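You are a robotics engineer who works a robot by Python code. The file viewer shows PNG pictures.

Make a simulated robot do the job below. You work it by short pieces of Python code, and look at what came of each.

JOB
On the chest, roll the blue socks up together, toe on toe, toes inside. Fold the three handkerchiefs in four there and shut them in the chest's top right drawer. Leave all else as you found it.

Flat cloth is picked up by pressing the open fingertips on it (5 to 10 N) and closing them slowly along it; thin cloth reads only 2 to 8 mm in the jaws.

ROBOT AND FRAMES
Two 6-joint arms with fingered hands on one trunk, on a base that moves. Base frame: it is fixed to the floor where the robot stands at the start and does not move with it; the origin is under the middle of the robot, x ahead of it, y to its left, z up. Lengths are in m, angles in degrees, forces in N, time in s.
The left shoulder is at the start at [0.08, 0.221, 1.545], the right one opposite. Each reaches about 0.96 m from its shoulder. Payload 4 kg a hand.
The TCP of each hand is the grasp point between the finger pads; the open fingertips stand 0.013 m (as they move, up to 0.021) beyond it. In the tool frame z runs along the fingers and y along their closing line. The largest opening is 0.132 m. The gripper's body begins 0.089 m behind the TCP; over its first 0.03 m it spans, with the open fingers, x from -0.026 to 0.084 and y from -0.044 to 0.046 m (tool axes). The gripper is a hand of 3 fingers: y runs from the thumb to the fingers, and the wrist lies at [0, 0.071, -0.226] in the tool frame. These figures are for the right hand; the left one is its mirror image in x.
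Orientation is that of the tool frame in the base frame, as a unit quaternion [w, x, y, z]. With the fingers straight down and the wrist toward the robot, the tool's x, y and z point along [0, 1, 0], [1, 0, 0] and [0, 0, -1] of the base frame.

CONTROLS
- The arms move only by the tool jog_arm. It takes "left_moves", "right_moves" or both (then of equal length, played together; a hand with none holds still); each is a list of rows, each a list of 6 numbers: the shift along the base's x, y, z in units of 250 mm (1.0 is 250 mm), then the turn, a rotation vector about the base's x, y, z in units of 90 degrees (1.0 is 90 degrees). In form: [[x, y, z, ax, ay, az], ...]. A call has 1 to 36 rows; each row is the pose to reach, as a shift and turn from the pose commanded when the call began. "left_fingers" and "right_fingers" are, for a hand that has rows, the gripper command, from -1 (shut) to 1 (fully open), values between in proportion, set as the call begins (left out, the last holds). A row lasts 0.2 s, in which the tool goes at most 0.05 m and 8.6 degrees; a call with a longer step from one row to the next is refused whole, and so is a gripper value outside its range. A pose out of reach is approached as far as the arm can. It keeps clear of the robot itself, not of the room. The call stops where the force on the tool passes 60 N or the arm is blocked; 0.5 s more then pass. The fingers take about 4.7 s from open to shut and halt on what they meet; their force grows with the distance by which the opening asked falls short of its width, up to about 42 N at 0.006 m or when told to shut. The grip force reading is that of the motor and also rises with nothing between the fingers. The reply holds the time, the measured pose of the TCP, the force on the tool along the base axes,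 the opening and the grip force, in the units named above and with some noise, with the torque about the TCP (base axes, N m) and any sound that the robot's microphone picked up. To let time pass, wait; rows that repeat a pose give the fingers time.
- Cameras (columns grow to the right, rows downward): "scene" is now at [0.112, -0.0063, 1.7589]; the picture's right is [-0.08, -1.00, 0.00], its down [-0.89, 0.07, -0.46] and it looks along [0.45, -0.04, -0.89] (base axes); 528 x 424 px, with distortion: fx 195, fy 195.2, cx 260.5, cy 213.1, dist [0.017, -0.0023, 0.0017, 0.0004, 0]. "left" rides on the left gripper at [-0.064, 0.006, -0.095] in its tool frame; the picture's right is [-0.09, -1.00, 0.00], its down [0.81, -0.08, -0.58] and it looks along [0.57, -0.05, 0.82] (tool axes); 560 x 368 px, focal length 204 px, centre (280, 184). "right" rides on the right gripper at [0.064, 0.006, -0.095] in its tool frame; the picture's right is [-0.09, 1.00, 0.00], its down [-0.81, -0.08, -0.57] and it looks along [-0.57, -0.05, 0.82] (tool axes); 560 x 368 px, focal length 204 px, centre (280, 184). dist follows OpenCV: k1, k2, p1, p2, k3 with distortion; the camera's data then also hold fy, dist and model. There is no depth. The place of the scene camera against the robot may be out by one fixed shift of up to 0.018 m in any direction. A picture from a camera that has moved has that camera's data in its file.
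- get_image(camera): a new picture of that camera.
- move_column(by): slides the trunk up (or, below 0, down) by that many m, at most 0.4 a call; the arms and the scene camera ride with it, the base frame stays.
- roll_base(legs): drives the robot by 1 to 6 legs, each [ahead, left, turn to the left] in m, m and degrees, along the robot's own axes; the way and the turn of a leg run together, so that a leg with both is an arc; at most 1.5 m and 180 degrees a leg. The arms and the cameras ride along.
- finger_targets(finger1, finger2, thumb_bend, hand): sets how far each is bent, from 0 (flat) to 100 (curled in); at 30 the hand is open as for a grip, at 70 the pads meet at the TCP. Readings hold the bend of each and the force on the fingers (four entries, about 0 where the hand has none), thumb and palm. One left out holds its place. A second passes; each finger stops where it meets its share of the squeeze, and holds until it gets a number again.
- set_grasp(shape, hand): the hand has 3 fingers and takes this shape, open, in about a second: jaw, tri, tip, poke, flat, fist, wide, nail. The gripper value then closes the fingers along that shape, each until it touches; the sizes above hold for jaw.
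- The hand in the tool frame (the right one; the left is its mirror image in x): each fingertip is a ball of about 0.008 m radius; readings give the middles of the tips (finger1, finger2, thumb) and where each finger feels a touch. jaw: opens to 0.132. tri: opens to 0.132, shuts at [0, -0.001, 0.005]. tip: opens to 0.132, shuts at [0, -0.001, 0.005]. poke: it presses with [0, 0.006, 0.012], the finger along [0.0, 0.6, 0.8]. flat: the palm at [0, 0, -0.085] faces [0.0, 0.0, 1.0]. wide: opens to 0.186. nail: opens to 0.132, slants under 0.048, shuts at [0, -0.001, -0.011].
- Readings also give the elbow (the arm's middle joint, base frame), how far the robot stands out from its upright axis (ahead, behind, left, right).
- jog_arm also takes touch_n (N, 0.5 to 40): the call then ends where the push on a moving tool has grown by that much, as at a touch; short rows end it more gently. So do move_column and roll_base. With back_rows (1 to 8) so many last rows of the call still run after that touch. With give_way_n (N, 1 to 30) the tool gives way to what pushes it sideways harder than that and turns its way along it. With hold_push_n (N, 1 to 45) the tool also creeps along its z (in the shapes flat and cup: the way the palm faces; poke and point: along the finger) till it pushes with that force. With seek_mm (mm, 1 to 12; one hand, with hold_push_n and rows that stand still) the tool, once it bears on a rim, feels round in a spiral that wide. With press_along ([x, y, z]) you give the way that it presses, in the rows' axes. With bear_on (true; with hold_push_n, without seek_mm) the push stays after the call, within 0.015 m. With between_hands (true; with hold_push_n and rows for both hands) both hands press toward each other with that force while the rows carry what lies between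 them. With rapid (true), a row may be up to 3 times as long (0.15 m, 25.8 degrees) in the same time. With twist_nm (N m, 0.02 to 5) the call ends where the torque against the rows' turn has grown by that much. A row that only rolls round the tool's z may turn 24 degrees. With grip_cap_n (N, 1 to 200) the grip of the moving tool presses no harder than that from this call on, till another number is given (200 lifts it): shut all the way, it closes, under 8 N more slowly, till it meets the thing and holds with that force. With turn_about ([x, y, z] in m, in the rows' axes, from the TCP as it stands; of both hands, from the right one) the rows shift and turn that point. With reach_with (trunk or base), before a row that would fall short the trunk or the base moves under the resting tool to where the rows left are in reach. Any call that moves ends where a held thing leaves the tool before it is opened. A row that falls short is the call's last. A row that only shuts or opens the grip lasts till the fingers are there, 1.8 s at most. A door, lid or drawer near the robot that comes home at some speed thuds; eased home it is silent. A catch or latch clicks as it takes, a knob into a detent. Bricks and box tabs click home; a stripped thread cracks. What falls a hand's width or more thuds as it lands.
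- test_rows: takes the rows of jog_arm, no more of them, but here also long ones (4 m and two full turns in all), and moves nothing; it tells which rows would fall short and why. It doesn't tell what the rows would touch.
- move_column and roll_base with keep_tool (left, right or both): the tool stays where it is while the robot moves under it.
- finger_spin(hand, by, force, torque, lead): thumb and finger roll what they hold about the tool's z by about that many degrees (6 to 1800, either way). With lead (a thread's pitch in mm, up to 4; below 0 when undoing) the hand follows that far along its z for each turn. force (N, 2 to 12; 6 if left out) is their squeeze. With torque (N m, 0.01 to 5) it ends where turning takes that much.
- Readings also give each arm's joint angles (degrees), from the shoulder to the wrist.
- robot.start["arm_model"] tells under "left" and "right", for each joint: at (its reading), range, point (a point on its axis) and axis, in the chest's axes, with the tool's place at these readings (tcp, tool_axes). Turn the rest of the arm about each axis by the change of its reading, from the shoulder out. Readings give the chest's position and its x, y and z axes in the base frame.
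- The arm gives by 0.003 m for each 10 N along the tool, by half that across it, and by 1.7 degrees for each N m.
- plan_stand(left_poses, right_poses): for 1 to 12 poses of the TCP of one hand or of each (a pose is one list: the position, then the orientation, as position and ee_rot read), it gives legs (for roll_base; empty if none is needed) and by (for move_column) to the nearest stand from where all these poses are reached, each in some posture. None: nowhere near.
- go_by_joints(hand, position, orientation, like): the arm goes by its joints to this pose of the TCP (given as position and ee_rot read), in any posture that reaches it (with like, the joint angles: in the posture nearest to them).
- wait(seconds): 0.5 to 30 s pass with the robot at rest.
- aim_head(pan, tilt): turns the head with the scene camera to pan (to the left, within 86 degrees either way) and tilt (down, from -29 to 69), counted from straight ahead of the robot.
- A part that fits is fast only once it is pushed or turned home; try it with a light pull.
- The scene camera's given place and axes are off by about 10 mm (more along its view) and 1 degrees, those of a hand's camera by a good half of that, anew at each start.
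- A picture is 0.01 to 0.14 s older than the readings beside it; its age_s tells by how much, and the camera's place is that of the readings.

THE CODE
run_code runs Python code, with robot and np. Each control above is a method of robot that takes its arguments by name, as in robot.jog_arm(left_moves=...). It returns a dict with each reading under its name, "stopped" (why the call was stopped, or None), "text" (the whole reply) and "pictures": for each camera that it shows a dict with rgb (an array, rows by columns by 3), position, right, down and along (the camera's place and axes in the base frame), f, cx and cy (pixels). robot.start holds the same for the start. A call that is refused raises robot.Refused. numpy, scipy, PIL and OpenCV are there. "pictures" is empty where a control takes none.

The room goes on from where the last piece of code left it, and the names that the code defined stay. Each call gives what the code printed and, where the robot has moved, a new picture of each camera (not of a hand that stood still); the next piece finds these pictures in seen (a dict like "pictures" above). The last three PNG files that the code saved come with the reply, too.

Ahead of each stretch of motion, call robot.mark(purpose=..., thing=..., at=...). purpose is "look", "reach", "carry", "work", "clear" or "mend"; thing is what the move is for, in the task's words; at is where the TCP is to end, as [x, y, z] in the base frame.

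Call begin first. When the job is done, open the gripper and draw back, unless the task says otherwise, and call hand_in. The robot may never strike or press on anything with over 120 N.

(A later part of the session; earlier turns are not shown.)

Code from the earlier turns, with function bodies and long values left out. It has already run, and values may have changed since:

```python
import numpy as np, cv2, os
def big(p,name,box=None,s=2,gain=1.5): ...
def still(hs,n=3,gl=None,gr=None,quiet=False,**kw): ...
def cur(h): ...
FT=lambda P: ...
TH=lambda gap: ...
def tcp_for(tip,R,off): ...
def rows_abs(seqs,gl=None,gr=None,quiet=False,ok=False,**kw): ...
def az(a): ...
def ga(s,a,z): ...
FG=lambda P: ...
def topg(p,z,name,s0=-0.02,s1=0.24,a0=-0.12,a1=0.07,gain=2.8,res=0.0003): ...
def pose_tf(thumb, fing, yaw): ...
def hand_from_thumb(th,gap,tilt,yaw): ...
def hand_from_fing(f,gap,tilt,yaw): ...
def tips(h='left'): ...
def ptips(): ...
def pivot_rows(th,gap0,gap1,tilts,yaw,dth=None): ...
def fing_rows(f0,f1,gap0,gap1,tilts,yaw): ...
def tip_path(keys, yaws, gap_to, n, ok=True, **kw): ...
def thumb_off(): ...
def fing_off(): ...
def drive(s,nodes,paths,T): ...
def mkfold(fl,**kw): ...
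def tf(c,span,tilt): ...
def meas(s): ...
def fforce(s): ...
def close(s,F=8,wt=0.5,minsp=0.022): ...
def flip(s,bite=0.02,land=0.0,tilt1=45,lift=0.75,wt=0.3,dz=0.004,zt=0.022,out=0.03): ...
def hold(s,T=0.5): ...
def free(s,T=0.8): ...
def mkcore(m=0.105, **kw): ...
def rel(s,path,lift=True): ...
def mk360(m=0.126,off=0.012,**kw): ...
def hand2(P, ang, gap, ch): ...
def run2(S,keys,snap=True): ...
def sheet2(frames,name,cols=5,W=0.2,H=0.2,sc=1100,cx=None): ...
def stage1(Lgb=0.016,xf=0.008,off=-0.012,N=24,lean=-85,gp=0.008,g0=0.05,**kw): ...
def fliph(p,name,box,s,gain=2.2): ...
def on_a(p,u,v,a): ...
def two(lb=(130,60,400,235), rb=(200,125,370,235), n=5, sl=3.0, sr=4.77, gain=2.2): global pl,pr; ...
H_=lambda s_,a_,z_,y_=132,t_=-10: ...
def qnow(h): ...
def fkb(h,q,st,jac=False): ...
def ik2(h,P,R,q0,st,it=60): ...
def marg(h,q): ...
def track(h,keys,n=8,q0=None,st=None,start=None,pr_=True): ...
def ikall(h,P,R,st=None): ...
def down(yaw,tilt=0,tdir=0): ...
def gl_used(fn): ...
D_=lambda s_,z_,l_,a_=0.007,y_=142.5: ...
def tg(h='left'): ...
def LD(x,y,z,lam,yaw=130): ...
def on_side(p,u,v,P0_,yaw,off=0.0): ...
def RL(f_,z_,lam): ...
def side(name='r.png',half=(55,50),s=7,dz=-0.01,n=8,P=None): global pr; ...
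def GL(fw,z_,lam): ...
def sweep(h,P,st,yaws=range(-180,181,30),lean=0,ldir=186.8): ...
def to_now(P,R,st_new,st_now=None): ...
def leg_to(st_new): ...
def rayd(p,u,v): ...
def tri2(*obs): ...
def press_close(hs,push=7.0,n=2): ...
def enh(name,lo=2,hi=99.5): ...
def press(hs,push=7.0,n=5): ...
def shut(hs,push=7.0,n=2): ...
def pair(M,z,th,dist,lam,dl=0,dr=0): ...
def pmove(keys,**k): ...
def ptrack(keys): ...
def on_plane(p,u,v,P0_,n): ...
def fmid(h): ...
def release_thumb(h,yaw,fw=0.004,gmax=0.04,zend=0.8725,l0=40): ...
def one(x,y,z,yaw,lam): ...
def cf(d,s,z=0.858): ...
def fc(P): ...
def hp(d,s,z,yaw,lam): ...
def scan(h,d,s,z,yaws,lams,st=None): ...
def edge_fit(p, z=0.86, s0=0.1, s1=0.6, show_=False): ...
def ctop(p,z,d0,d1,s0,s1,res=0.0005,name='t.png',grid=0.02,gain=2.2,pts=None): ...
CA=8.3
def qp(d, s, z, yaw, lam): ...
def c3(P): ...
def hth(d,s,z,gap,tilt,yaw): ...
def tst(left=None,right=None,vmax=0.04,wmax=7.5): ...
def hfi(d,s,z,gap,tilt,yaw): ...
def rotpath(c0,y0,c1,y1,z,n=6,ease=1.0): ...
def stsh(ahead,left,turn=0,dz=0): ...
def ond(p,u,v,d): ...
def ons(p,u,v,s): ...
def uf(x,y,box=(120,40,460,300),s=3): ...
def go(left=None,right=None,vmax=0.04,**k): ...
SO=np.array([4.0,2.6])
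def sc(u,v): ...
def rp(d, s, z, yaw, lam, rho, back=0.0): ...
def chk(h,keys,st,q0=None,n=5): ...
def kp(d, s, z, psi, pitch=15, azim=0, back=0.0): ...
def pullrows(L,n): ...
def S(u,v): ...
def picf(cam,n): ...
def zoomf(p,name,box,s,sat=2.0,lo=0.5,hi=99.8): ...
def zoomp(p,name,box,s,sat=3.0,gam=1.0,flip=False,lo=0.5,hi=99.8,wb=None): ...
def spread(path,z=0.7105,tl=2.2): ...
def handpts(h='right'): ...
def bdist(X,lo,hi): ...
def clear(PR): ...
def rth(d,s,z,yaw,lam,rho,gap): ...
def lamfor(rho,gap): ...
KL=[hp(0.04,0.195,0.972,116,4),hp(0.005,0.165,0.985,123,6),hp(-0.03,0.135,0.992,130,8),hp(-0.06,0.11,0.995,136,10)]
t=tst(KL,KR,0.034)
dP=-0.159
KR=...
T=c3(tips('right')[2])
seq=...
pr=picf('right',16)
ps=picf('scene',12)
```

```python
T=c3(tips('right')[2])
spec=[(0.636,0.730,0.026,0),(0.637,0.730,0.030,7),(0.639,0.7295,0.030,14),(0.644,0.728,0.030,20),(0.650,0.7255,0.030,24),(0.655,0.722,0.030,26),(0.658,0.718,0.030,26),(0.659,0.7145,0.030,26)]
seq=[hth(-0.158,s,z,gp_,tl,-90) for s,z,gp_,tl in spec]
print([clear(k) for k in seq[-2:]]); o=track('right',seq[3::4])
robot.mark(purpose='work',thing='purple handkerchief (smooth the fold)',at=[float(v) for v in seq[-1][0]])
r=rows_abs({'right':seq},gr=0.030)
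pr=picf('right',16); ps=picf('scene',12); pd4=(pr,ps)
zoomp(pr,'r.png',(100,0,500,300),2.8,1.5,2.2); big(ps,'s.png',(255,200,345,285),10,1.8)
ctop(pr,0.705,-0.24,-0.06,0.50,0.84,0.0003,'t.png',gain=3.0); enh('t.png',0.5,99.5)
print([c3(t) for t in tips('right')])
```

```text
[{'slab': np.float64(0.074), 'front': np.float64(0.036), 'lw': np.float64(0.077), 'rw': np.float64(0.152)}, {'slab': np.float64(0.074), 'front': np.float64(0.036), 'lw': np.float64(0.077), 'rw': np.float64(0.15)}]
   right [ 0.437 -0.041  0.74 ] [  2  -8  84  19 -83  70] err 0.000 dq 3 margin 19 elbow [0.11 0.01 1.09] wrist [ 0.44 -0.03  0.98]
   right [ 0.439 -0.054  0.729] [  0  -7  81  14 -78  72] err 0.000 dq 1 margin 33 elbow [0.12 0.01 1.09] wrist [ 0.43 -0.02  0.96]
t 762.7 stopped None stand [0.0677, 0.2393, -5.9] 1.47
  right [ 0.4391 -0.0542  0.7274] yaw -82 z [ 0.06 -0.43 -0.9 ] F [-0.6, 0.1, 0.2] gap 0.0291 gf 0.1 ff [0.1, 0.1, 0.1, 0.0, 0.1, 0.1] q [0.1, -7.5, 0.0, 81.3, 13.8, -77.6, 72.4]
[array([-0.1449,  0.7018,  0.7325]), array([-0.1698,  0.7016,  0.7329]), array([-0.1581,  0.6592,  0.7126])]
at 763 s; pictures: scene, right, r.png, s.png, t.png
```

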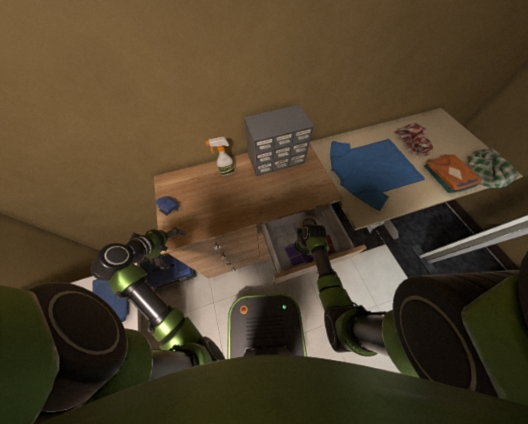

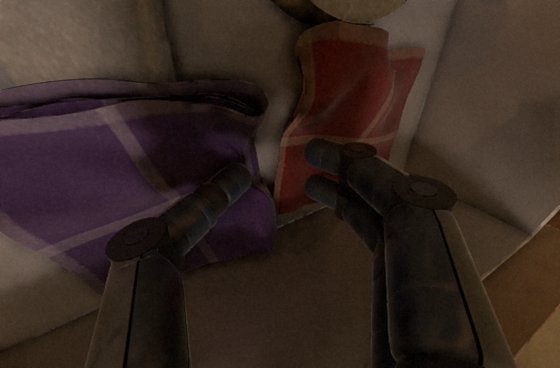

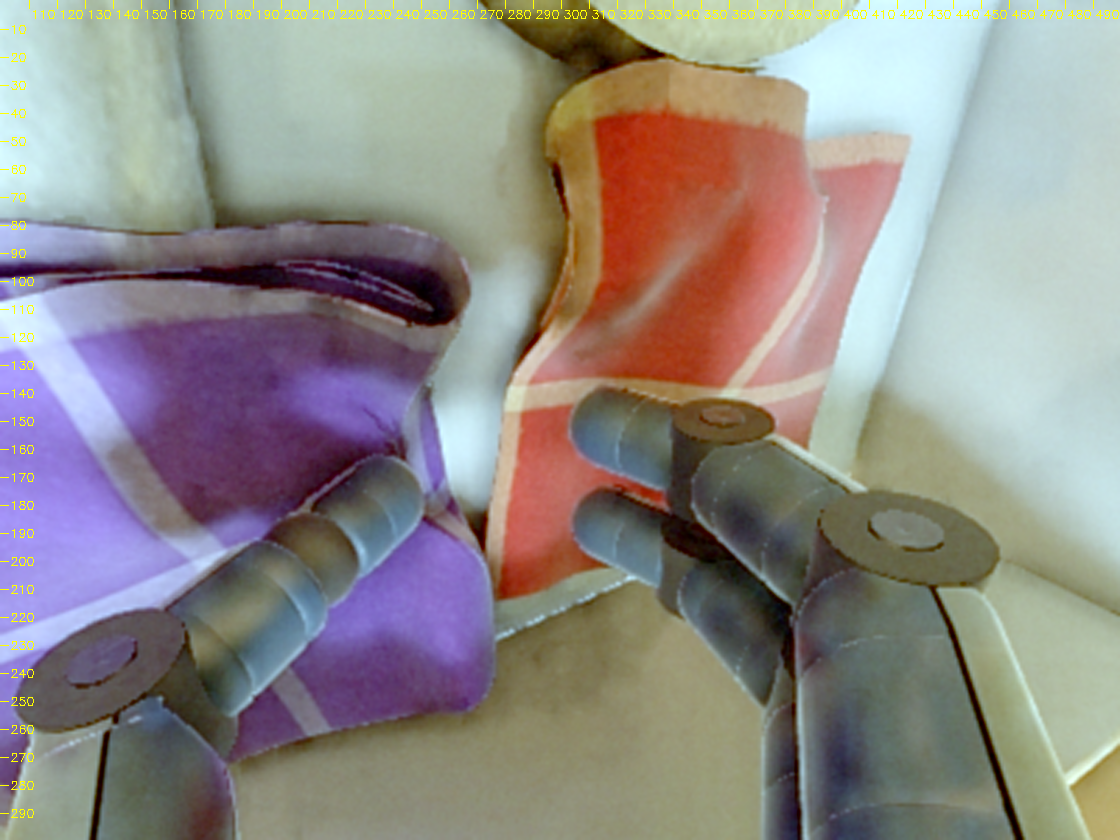

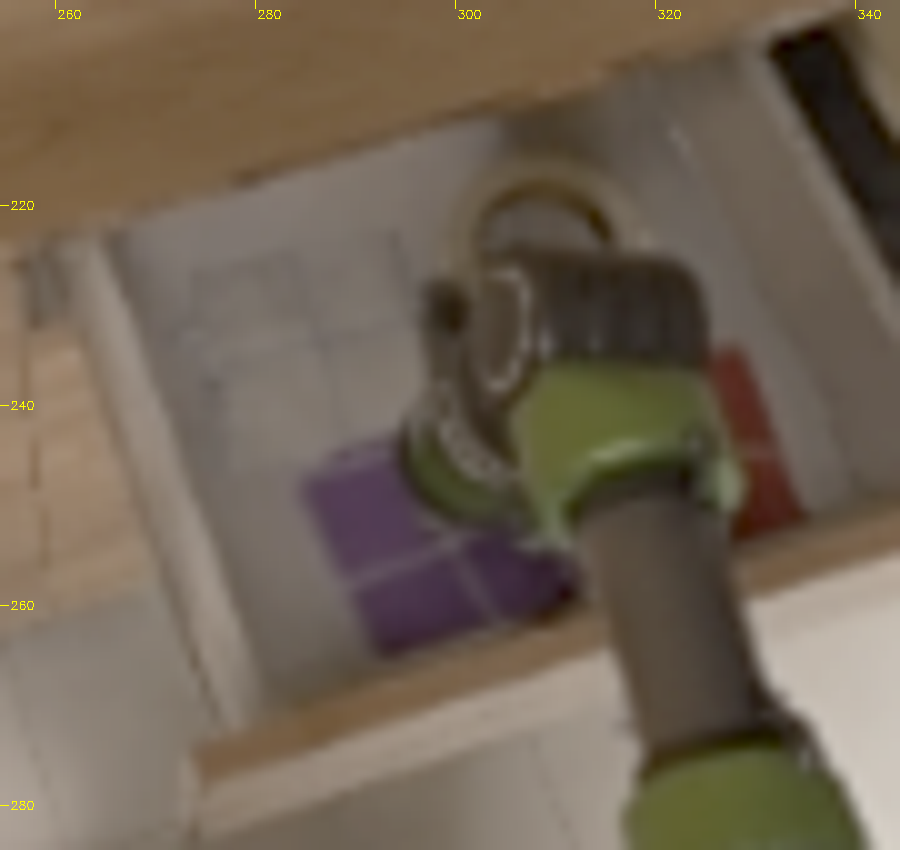

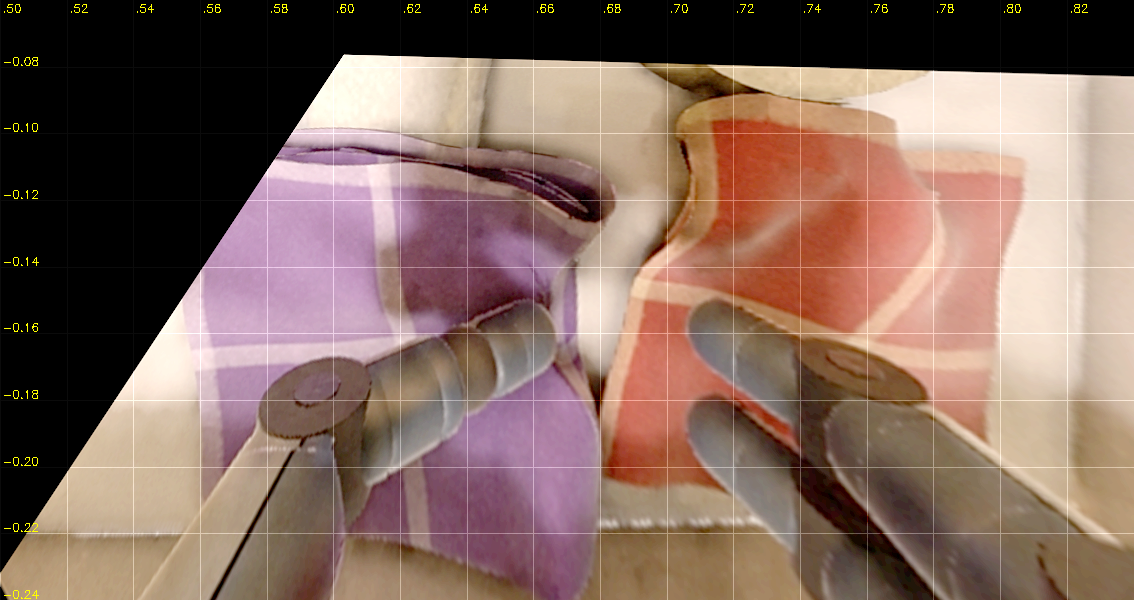

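```python
K=[hth(-0.158,0.657,0.733,0.030,22,-90),hp(-0.145,0.695,0.762,-90,-12),hp(-0.128,0.725,0.765,-90,-3)]
robot.mark(purpose='mend',thing='red handkerchief (smooth a wrinkle)',at=[float(v) for v in hp(-0.12,0.745,0.717,-90,0)[0]])
r=go(None,K,0.022)
pr=picf('right',30); ps=picf('scene',12); pd5=(pr,ps)
zoomp(pr,'r.png',(0,30,460,260),2.5,1.5,2.2); big(ps,'s.png',(255,200,345,285),10,1.8)
ctop(pr,0.707,-0.24,-0.06,0.50,0.84,0.0003,'t.png',gain=3.0); enh('t.png',0.5,99.5)
print([c3(t) for t in tips('right')])
```

```text
t 764.2 stopped None stand [0.0677, 0.2393, -5.9] 1.47
  right [ 0.4752 -0.0963  0.7637] yaw -82 z [ 0.01 -0.06 -1.  ] F [-0.4, -0.3, -0.2] gap 0.0286 gf 0.1 ff [0.1, 0.0, 0.0, 0.1, 0.1, 0.0] q [19.3, 3.8, 0.0, 74.8, 30.4, -99.4, 55.9]
[array([-0.1152,  0.7488,  0.7595]), array([-0.1401,  0.7488,  0.7598]), array([-0.1285,  0.7019,  0.7575])]
at 764 s; pictures: scene, right, r.png, s.png, t.png
```

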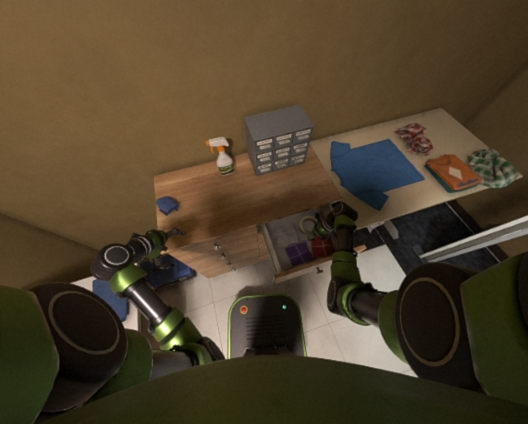

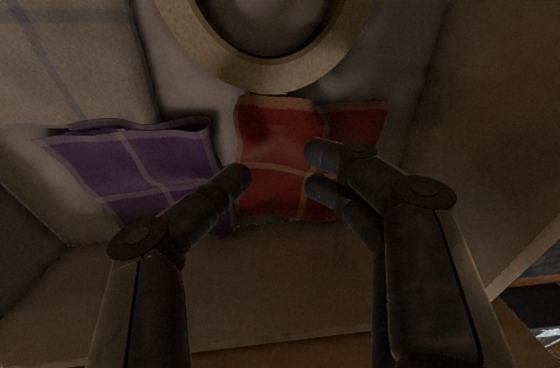

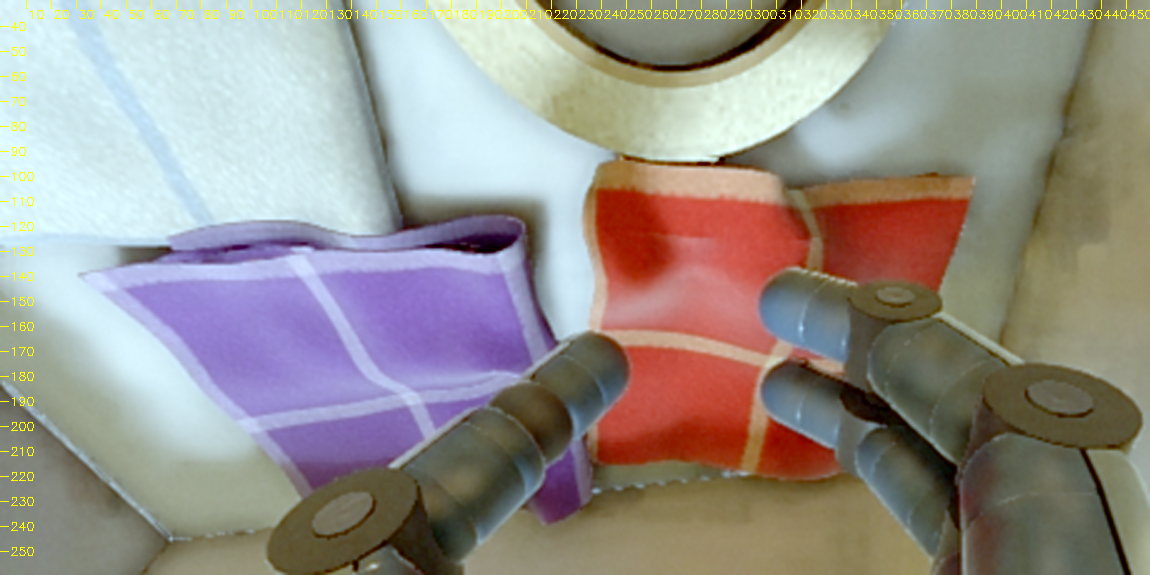

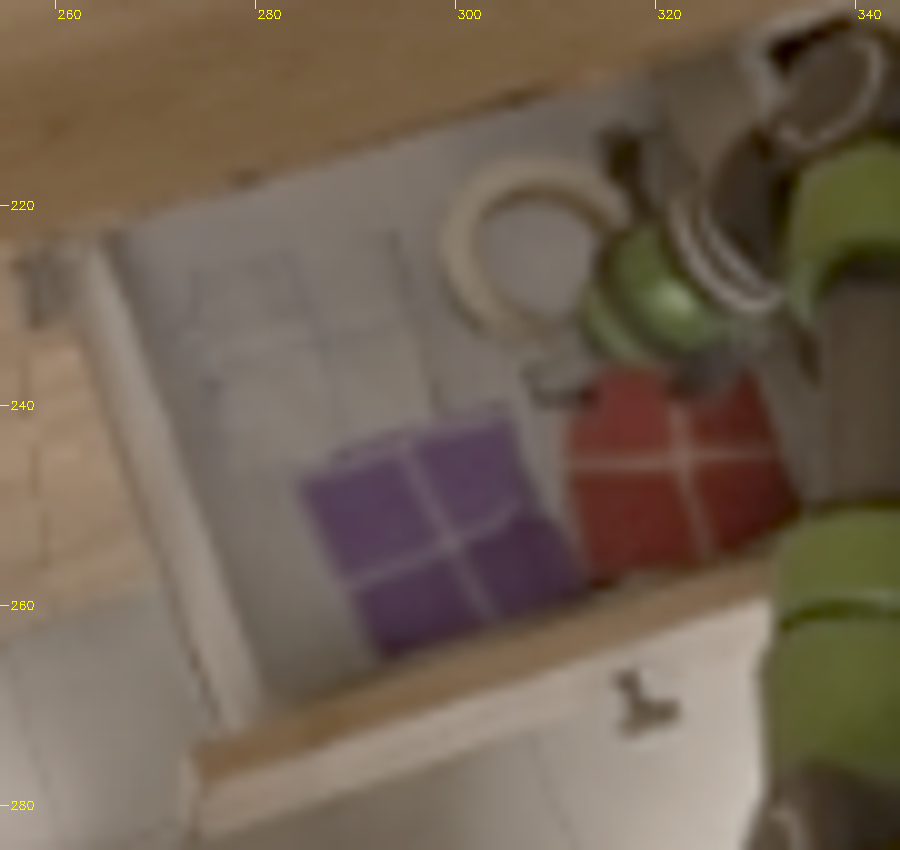

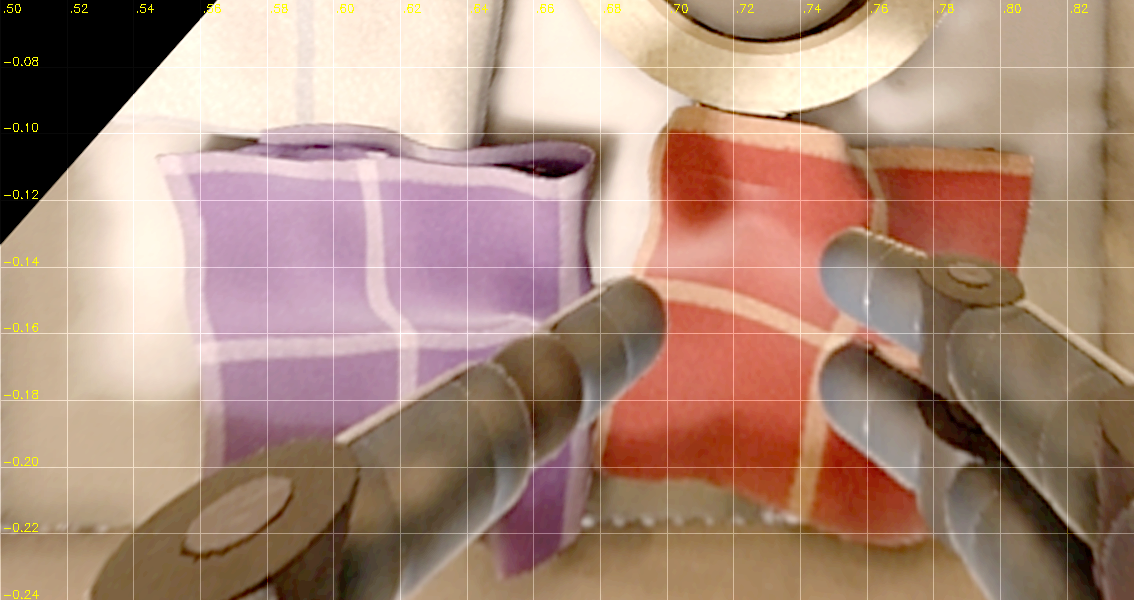

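```python
p4=pd4[0]; p5=pd5[0]
O=np.array([4,1.5])
for nm,a,b in [('red far right',(419,48),(389,101)),('red ridge',(382,33),(310,100)),('red far left',(291,42),(240,95)),('red cross',(355,140),(311,172)),('red left stripe',(277,142),(238,165)),('red near left',(275,213),(238,215))]:
    X,e=tri2((p4,*(np.array(a)+O)),(p5,*(np.array(b)+O))); print(nm,c3(X),e)
s5=pd5[1]
for nm,a,b in [('purple A corner',(32,139),(284.5,247.5)),('purple cross',(166,188),(299.7,254)),('purple fold far top',(207,133),(306,241.5)),('purple fold near',(218,238),(312.5,257)),('purple stripe left',(98,199),(289.5,258))]:
    X,e=tri2((p5,*(np.array(a)+O)),(s5,*(np.array(b)-SO))); print(nm,c3(X),e)
zoomp(p5,'a.png',(20,105,250,250),5,1.5,2.2)
zoomp(p5,'b.png',(225,80,400,230),6,1.5,2.2)
zoomp(p4,'c.png',(0,60,290,160),4,1.5,2.4)
```

```text
red far right [-0.1101  0.8178  0.6972] [0.0011, 0.0011]
red ridge [-0.0976  0.7519  0.7185] [0.0013, 0.0013]
red far left [-0.0952  0.7053  0.7009] [0.0007, 0.0007]
red cross [-0.1632  0.756   0.7057] [0.0001, 0.0001]
red left stripe [-0.15    0.6925  0.7005] [0.001, 0.001]
red near left [-0.2044  0.6825  0.7058] [0.0006, 0.0006]
purple A corner [-0.1076  0.5627  0.7167] [0.003, 0.003]
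purple cross [-0.1637  0.6265  0.7063] [0.0005, 0.0005]
purple fold far top [-0.1148  0.6805  0.7174] [0.0014, 0.0014]
purple fold near [-0.203   0.6703  0.7365] [0.0025, 0.0025]
purple stripe left [-0.166   0.568   0.7101] [0.0018, 0.0018]
at 764 s; pictures: a.png, b.png, c.png
```

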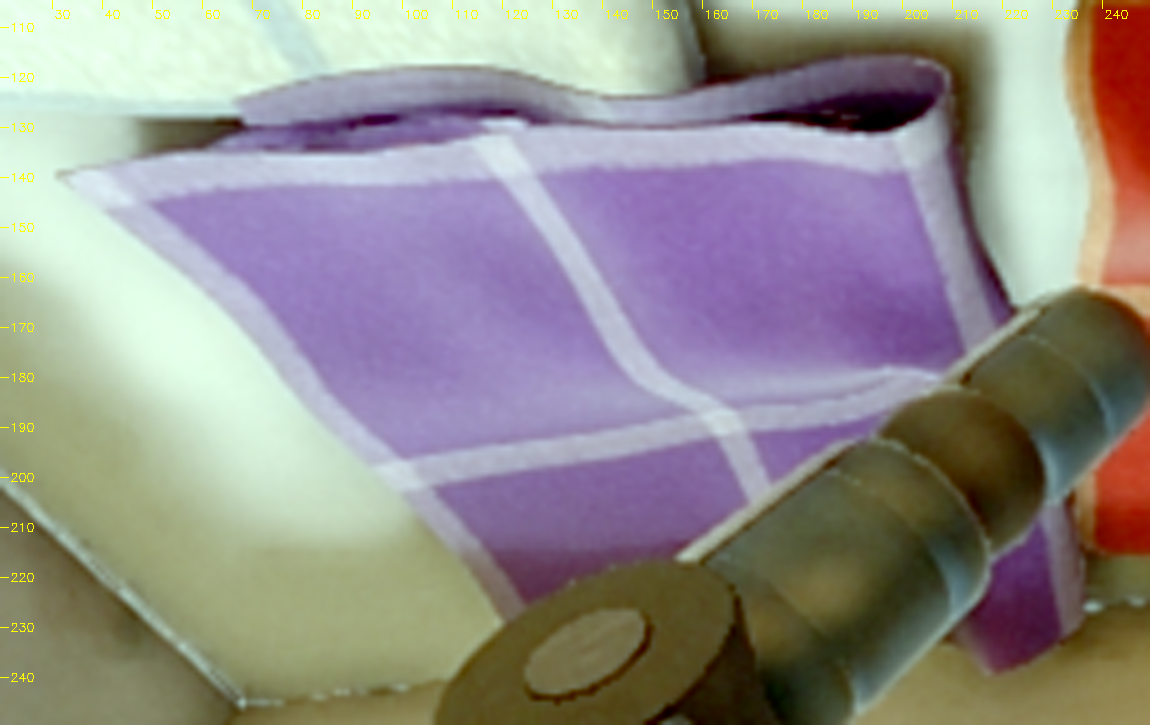

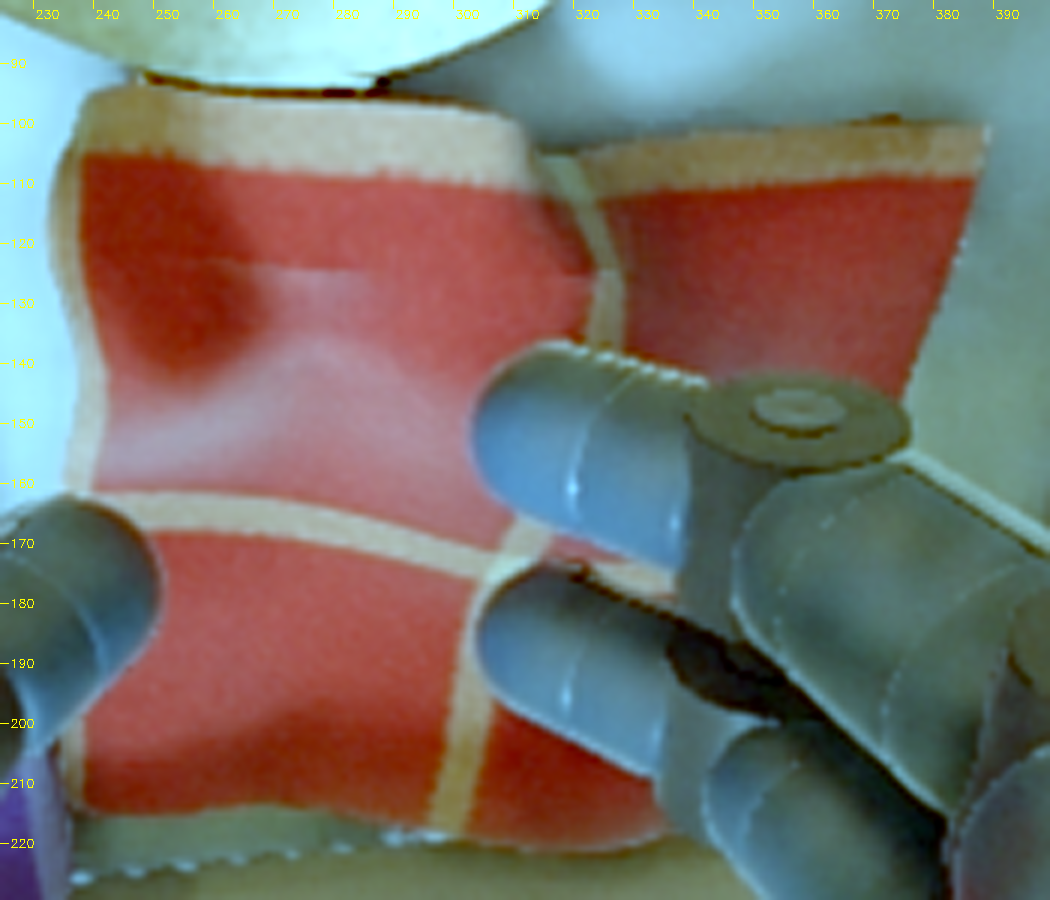

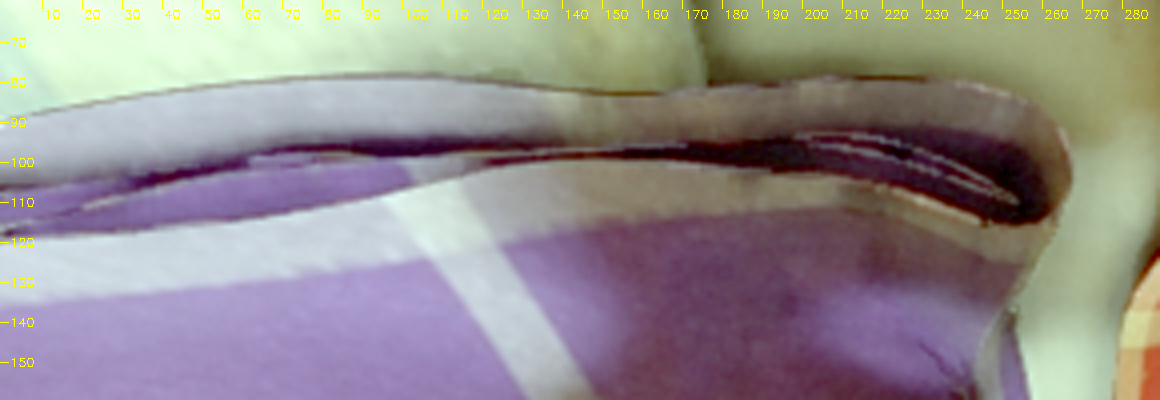

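```python
K=[hth(-0.114,0.714,0.738,0.029,10,-90),hth(-0.114,0.715,0.7135,0.029,13,-90)]
print([clear(k) for k in K])
r=go(None,K,0.014,quiet=True)
r=still(['right'],n=3,hold_push_n=3.5,press_along=[0,0,-1]); print([c3(t) for t in tips('right')])
P,R=cur('right'); lf=az(CA+90)
r=rows_abs({'right':[(P+lf*x-az(CA)*0.1*x,R) for x in (0.005,0.011,0.016)]},hold_push_n=3.5,press_along=[0,0,-1]); print([c3(t) for t in tips('right')])
pr=picf('right',16); zoomp(pr,'r.png',(60,60,460,300),2.8,1.5,2.2)
```

```text
[{'slab': np.float64(0.03), 'front': np.float64(0.08), 'lw': np.float64(0.172), 'rw': np.float64(0.071)}, {'slab': np.float64(0.03), 'front': np.float64(0.073), 'lw': np.float64(0.162), 'rw': np.float64(0.069)}]
t 766.4 stopped None stand [0.0677, 0.2393, -5.9] 1.4701
  right [ 0.4905 -0.1052  0.7214] yaw -82 z [ 0.04 -0.22 -0.97] F [-0.2, -0.2, 2.6] gap 0.0294 gf 0.1 ff [0.0, 0.0, 0.0, 0.0, 0.0, 0.0] q [14.7, 5.7, 0.0, 66.1, 23.5, -85.7, 56.5]
[array([-0.1014,  0.7602,  0.7212]), array([-0.1263,  0.7601,  0.7215]), array([-0.1139,  0.7153,  0.7122])]
t 767.5 stopped None stand [0.0677, 0.2393, -5.9] 1.47
  right [ 0.4867 -0.0898  0.7211] yaw -82 z [ 0.03 -0.22 -0.97] F [-0.2, -1.2, 2.7] gap 0.0291 gf 0.0 ff [0.0, 0.1, 0.1, 0.1, 0.0, 0.0] q [12.7, 4.3, 0.0, 67.8, 24.0, -85.2, 58.4]
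[array([-0.1029,  0.7444,  0.7209]), array([-0.1278,  0.7444,  0.7213]), array([-0.1159,  0.698 ,  0.7117])]
at 768 s; pictures: scene, right, r.png
```

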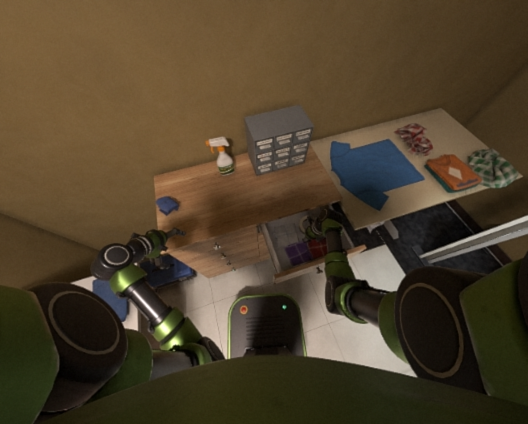

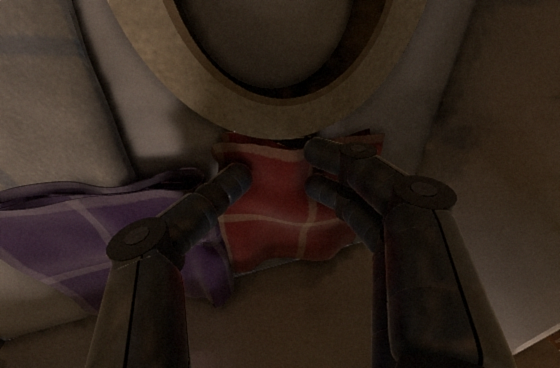

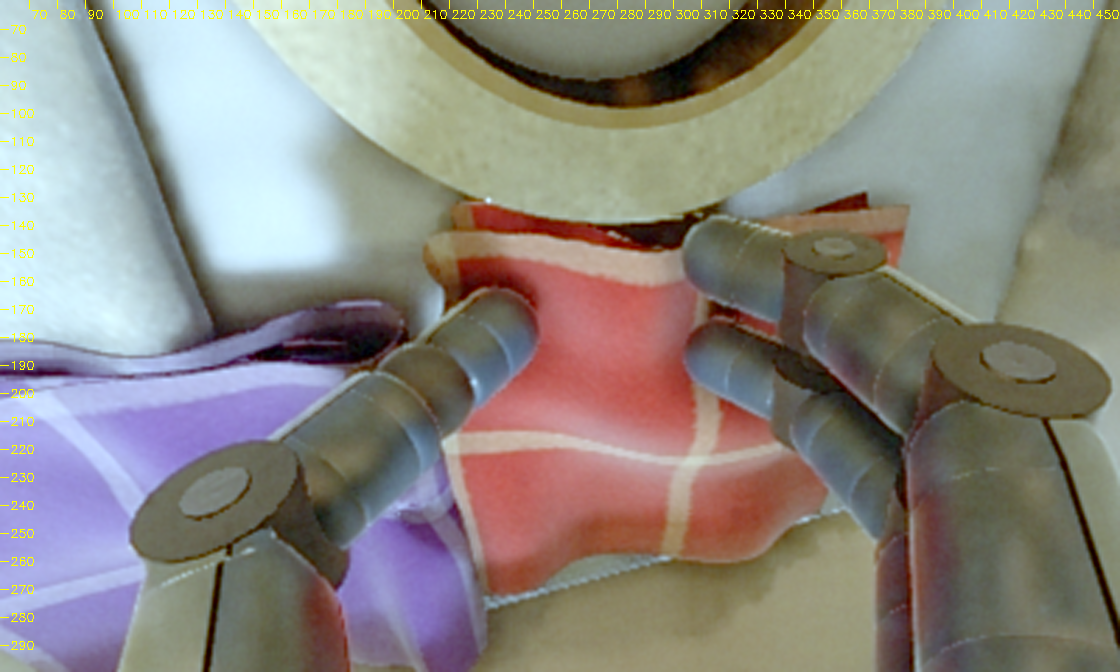

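```python
g2=0.029
K=[hth(-0.116,0.698,0.738,g2,13,-90),rth(-0.15,0.675,0.756,-90,-14,-3,g2),rth(-0.186,0.655,0.754,-90,-15,-8,g2)]
print([clear(k) for k in K],clear(rth(-0.193,0.668,0.713,-90,-15,-8,g2)))
robot.mark(purpose='work',thing='purple handkerchief (smooth the fold)',at=[float(v) for v in rth(-0.193,0.668,0.713,-90,-15,-8,g2)[0]])
r=go(None,K,0.025)
pr=picf('right',30); ps=picf('scene',16); pd6=(pr,ps)
zoomp(pr,'r.png',(90,0,520,220),2.7,1.5,2.2); big(ps,'s.png',(255,200,345,285),10,1.8)
ctop(pr,0.707,-0.24,-0.08,0.52,0.84,0.0003,'t.png',gain=3.0); enh('t.png',0.5,99.5)
print([c3(t) for t in tips('right')])
```

```text
[{'slab': np.float64(0.032), 'front': np.float64(0.078), 'lw': np.float64(0.151), 'rw': np.float64(0.091)}, {'slab': np.float64(0.06), 'front': np.float64(0.049), 'lw': np.float64(0.13), 'rw': np.float64(0.121)}, {'slab': np.float64(0.085), 'front': np.float64(0.021), 'lw': np.float64(0.108), 'rw': np.float64(0.14)}] {'slab': np.float64(0.091), 'front': np.float64(0.013), 'lw': np.float64(0.109), 'rw': np.float64(0.12)}
t 769.3 stopped None stand [0.0677, 0.2393, -5.9] 1.47
  right [ 0.4123 -0.0557  0.7641] yaw -80 z [-0.09 -0.28 -0.96] F [-0.8, -0.2, -0.5] gap 0.0297 gf 0.1 ff [0.0, 0.0, 0.0, 0.0, 0.0, 0.1] q [7.3, -6.8, 0.0, 87.1, 20.5, -96.4, 69.8]
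[array([-0.1717,  0.7   ,  0.7631]), array([-0.1963,  0.6998,  0.7667]), array([-0.186 ,  0.6539,  0.7541])]
at 769 s; pictures: scene, right, r.png, s.png, t.png
```

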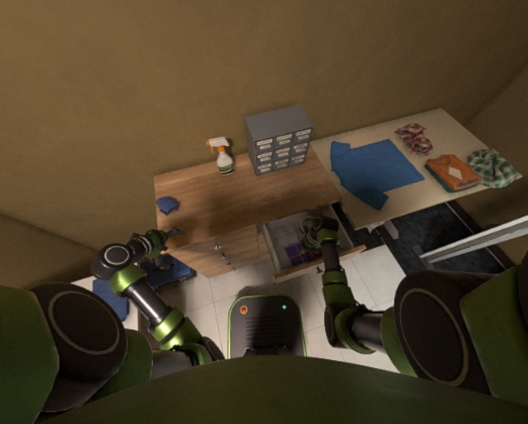

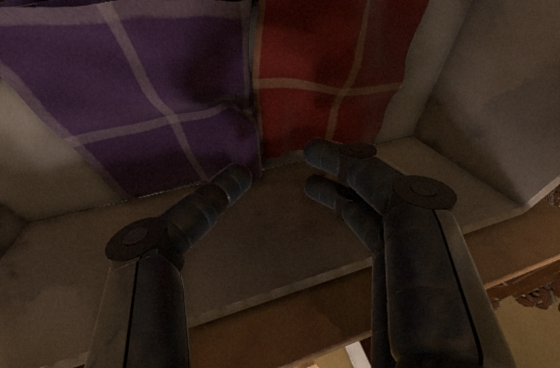

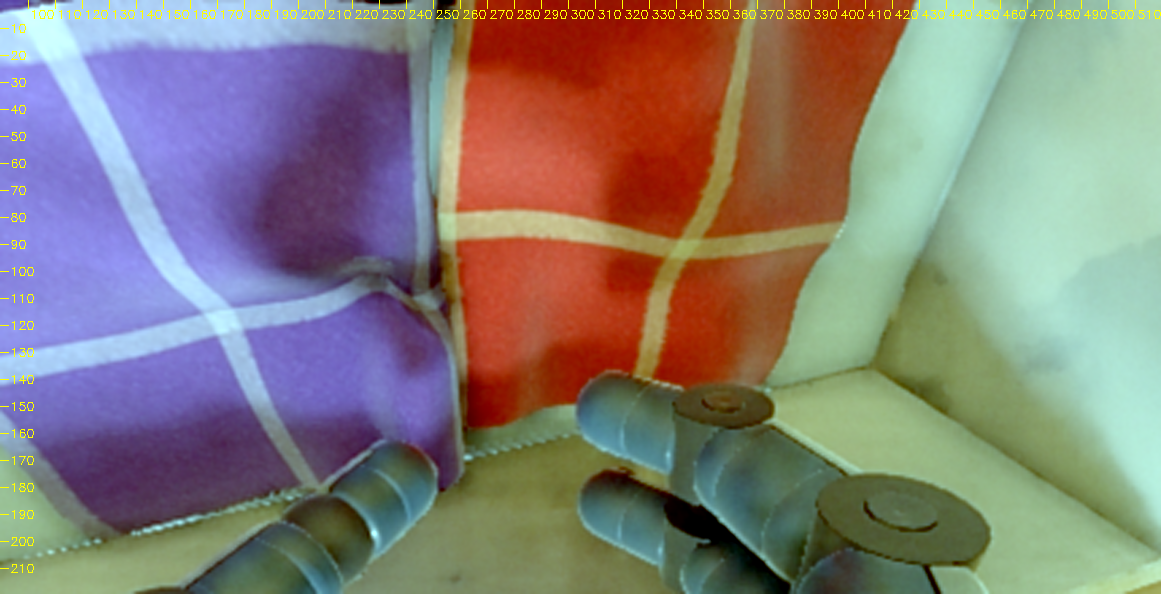

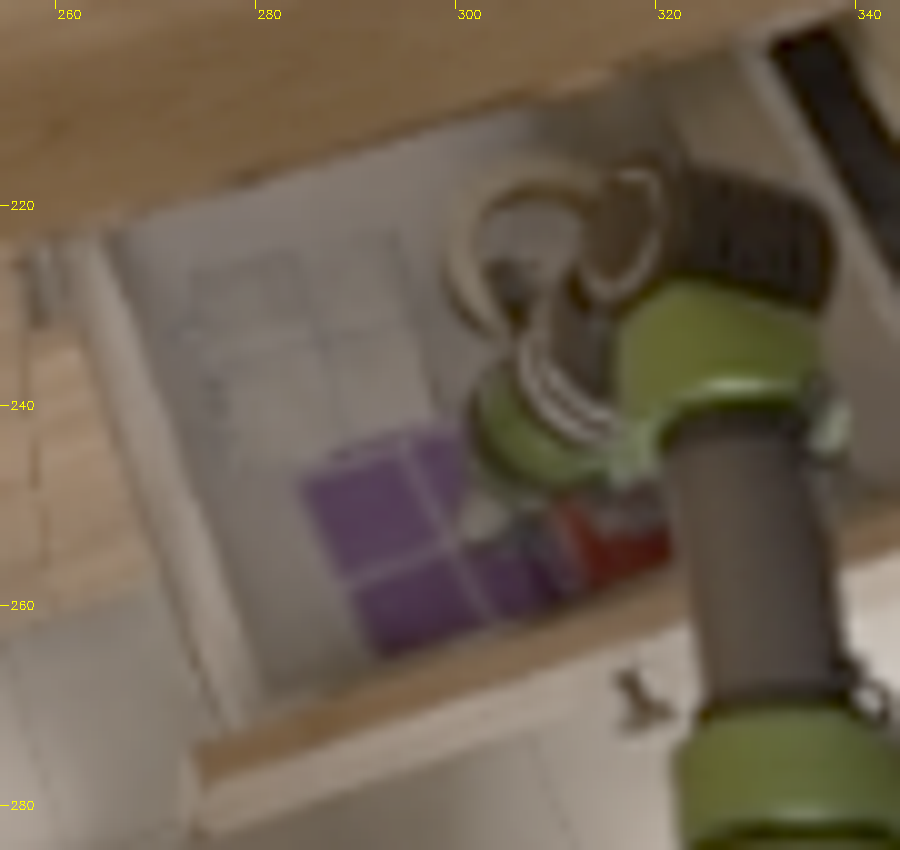

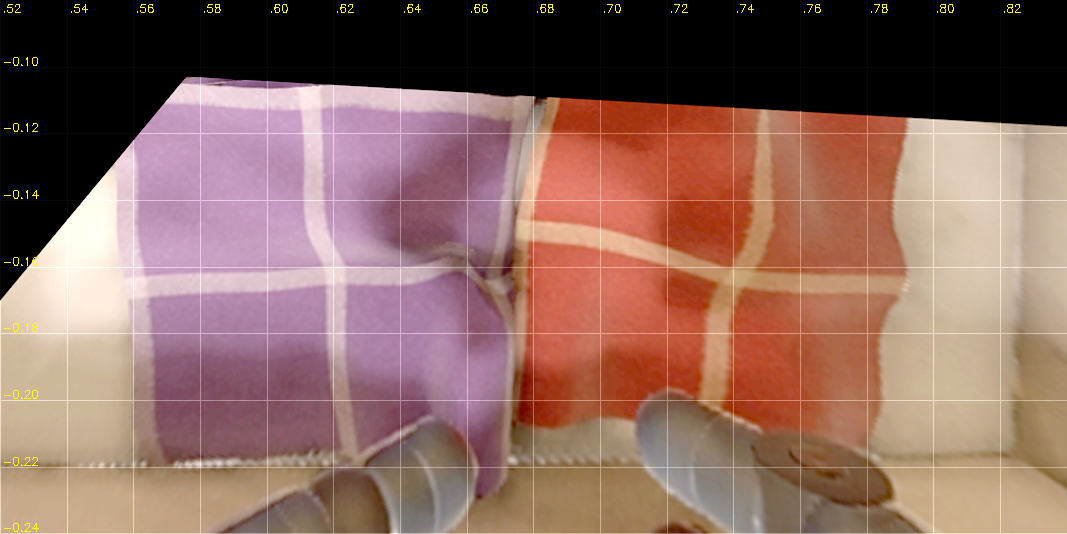

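```python
p6=pd6[0]
for nm,a,b in [('near end top',(248,181),(218,238)),('near end right',(257,171),(236,229)),('dimple',(222,102),(198,180)),('cross',(173,120),(164,188)),('stripe left',(70,143),(98,199))]:
    X,e=tri2((p6,*(np.array(a)+O)),(p5,*(np.array(b)+O))); print(nm,c3(X),e)
print([ond(p6,248+4,181+1.5,d) for d in (-0.205,-0.212,-0.218)],[ond(p5,218+4,238+1.5,d) for d in (-0.205,-0.212,-0.218)])
zoomp(p6,'r.png',(160,70,290,200),8,1.5,2.2)
```

```text
near end top [-0.2179  0.6616  0.7216] [0.0001, 0.0001]
near end right [-0.2308  0.6734  0.6978] [0.0017, 0.0017]
dimple [-0.159   0.6558  0.7052] [0.0001, 0.0001]
cross [-0.1672  0.6206  0.7003] [0.0002, 0.0002]
stripe left [-0.172   0.5548  0.6989] [0.0003, 0.0003]
[array([-0.205 ,  0.6609,  0.7364]), array([-0.212 ,  0.6613,  0.7283]), array([-0.218 ,  0.6616,  0.7214])] [array([-0.205 ,  0.6669,  0.7331]), array([-0.212 ,  0.664 ,  0.7269]), array([-0.218 ,  0.6616,  0.7216])]
at 769 s; pictures: r.png
```

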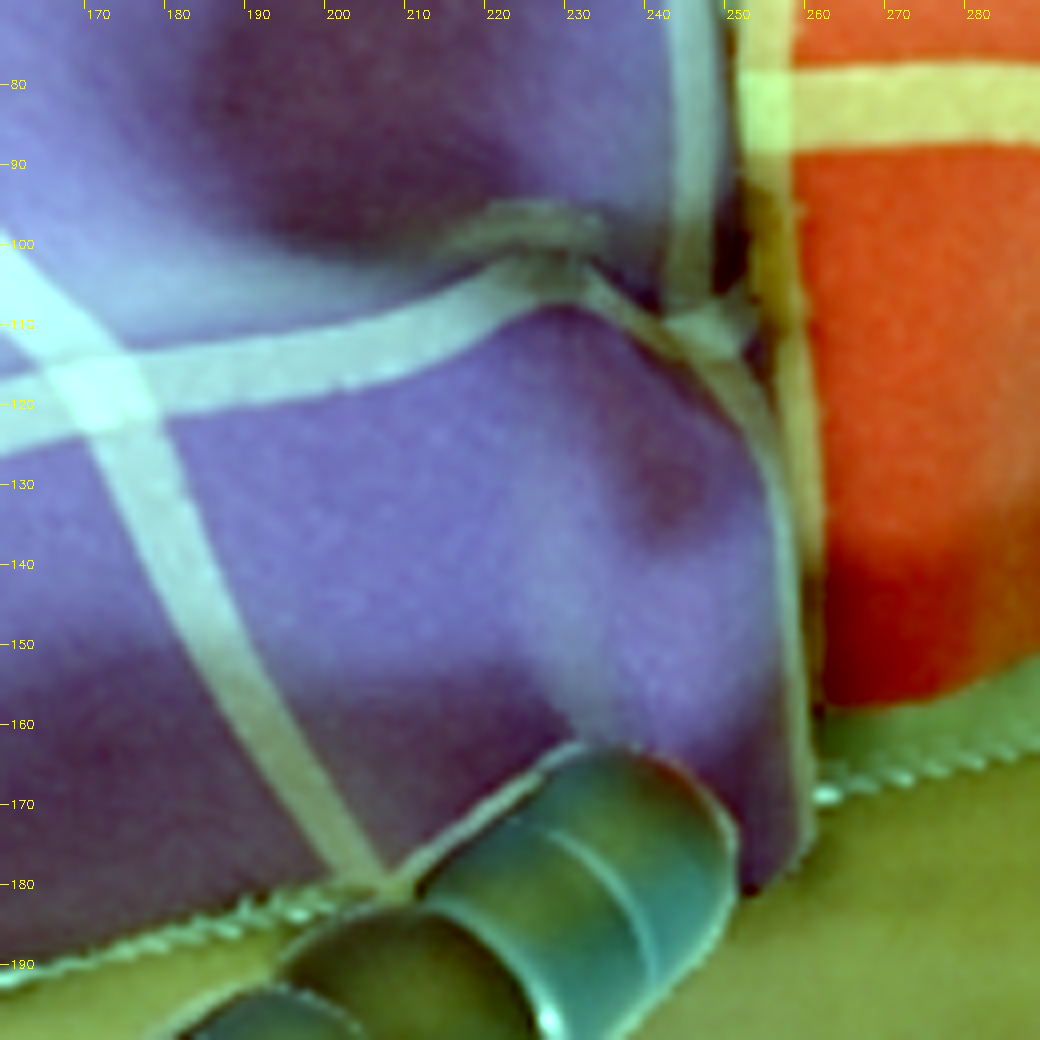

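```python
Kp=[rth(-0.192,0.657,0.735,-90,-16,-8,g2),rth(-0.193,0.660,0.716,-90,-16,-8,g2)]
Ko=[rth(-0.188,0.659,0.75,-90,-15,-7,g2),rp(-0.175,0.68,0.83,-90,-10,4),rp(-0.20,0.68,0.875,-90,-6,22),rp(-0.262,0.675,0.872,-90,-3,40),rp(-0.29,0.67,0.84,-90,0,50),rp(-0.288,0.668,0.795,-90,0,54)]
Ks=[rp(d,0.668,0.792,-90,0,56) for d in (-0.27,-0.2,-0.1,-0.003)]
for k in Kp+Ko: print(c3(k[0]),clear(k))
print(clear(Ks[-1]))
o=track('right',Kp+Ko+Ks)
print(tst(None,Kp+Ko,0.04)); 
```

```text
[-0.1905  0.6779  0.7456] {'slab': np.float64(0.09), 'front': np.float64(0.014), 'lw': np.float64(0.102), 'rw': np.float64(0.135)}
[-0.1915  0.6809  0.7266] {'slab': np.float64(0.091), 'front': np.float64(0.013), 'lw': np.float64(0.1), 'rw': np.float64(0.13)}
[-0.1867  0.6801  0.7602] {'slab': np.float64(0.089), 'front': np.float64(0.017), 'lw': np.float64(0.111), 'rw': np.float64(0.135)}
[-0.1753  0.6791  0.8349] {'slab': np.float64(0.115), 'front': np.float64(0.078), 'lw': np.float64(0.153), 'rw': np.float64(0.168)}
[-0.2019  0.6795  0.8796] {'slab': np.float64(0.202), 'front': np.float64(0.111), 'lw': np.float64(0.182), 'rw': np.float64(0.185)}
[-0.2652  0.6747  0.8758] {'slab': np.float64(0.29), 'front': np.float64(0.119), 'lw': np.float64(0.194), 'rw': np.float64(0.194)}
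[-0.2938  0.67    0.8432] {'slab': np.float64(0.325), 'front': np.float64(0.119), 'lw': np.float64(0.194), 'rw': np.float64(0.189)}
[-0.292   0.668   0.7979] {'slab': np.float64(0.32), 'front': np.float64(0.091), 'lw': np.float64(0.172), 'rw': np.float64(0.17)}
{'slab': np.float64(0.058), 'front': np.float64(0.041), 'lw': np.float64(0.119), 'rw': np.float64(0.098)}
   right [ 0.406 -0.058  0.746] [  7  -6  83  19 -93  69] err 0.000 dq 1 margin 19 elbow [0.12 0.01 1.09] wrist [ 0.44 -0.06  0.98]
   right [ 0.406 -0.061  0.727] [  8  -5  79  19 -90  67] err 0.000 dq 1 margin 22 elbow [0.13 0.01 1.09] wrist [ 0.44 -0.06  0.96]
   right [ 0.41 -0.06  0.76] [  8  -7  86  21 -96  68] err 0.000 dq 1 margin 19 elbow [0.12 0.01 1.09] wrist [ 0.44 -0.07  0.99]
   right [ 0.422 -0.057  0.835] [  14  -12  104   29 -102   64] err 0.000 dq 3 margin 13 elbow [0.09 0.03 1.1 ] wrist [ 0.41 -0.09  1.07]
   right [ 0.395 -0.062  0.88 ] [  29  -23  117   39 -102   45] err 0.000 dq 3 margin 13 elbow [0.03 0.08 1.11] wrist [ 0.32 -0.12  1.09]
   right [ 0.332 -0.066  0.876] [  61  -31  114   45 -112    7] err 0.000 dq 5 margin 3 elbow [0.06 0.16 1.13] wrist [ 0.19 -0.15  1.05]
   right [ 0.303 -0.065  0.843] [  79  -28  102   40 -120  -17] err 0.000 dq 3 margin -5 elbow [0.11 0.16 1.12] wrist [ 0.14 -0.16  0.99]
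   right [ 0.304 -0.063  0.798] [  82  -24   89   38 -116  -27] err 0.000 dq 2 margin -5 elbow [0.12 0.13 1.11] wrist [ 0.13 -0.16  0.93]
   right [ 0.322 -0.061  0.795] [  77  -24   86   42 -113  -25] err 0.000 dq 1 margin -1 elbow [0.11 0.13 1.11] wrist [ 0.15 -0.16  0.92]
   right [ 0.391 -0.05   0.795] [ 55 -22  85  56 -98 -11] err 0.000 dq 3 margin 4 elbow [0.07 0.1  1.11] wrist [ 0.22 -0.15  0.92]
   right [ 0.49  -0.036  0.795] [ 32 -14  80  66 -81   1] err 0.000 dq 4 margin 19 elbow [0.08 0.05 1.1 ] wrist [ 0.32 -0.13  0.92]
   right [ 0.586 -0.022  0.795] [ 19  -3  69  70 -70   6] err 0.000 dq 2 margin 36 elbow [0.14 0.01 1.09] wrist [ 0.41 -0.12  0.92]
right hand would fall short: row 8, 9, 10, 11, 12, 13 (row 8: the arm would meet the robot's body; short by 0.017 m and 6.0 degrees; another posture o
at 769 s; pictures: scene
```

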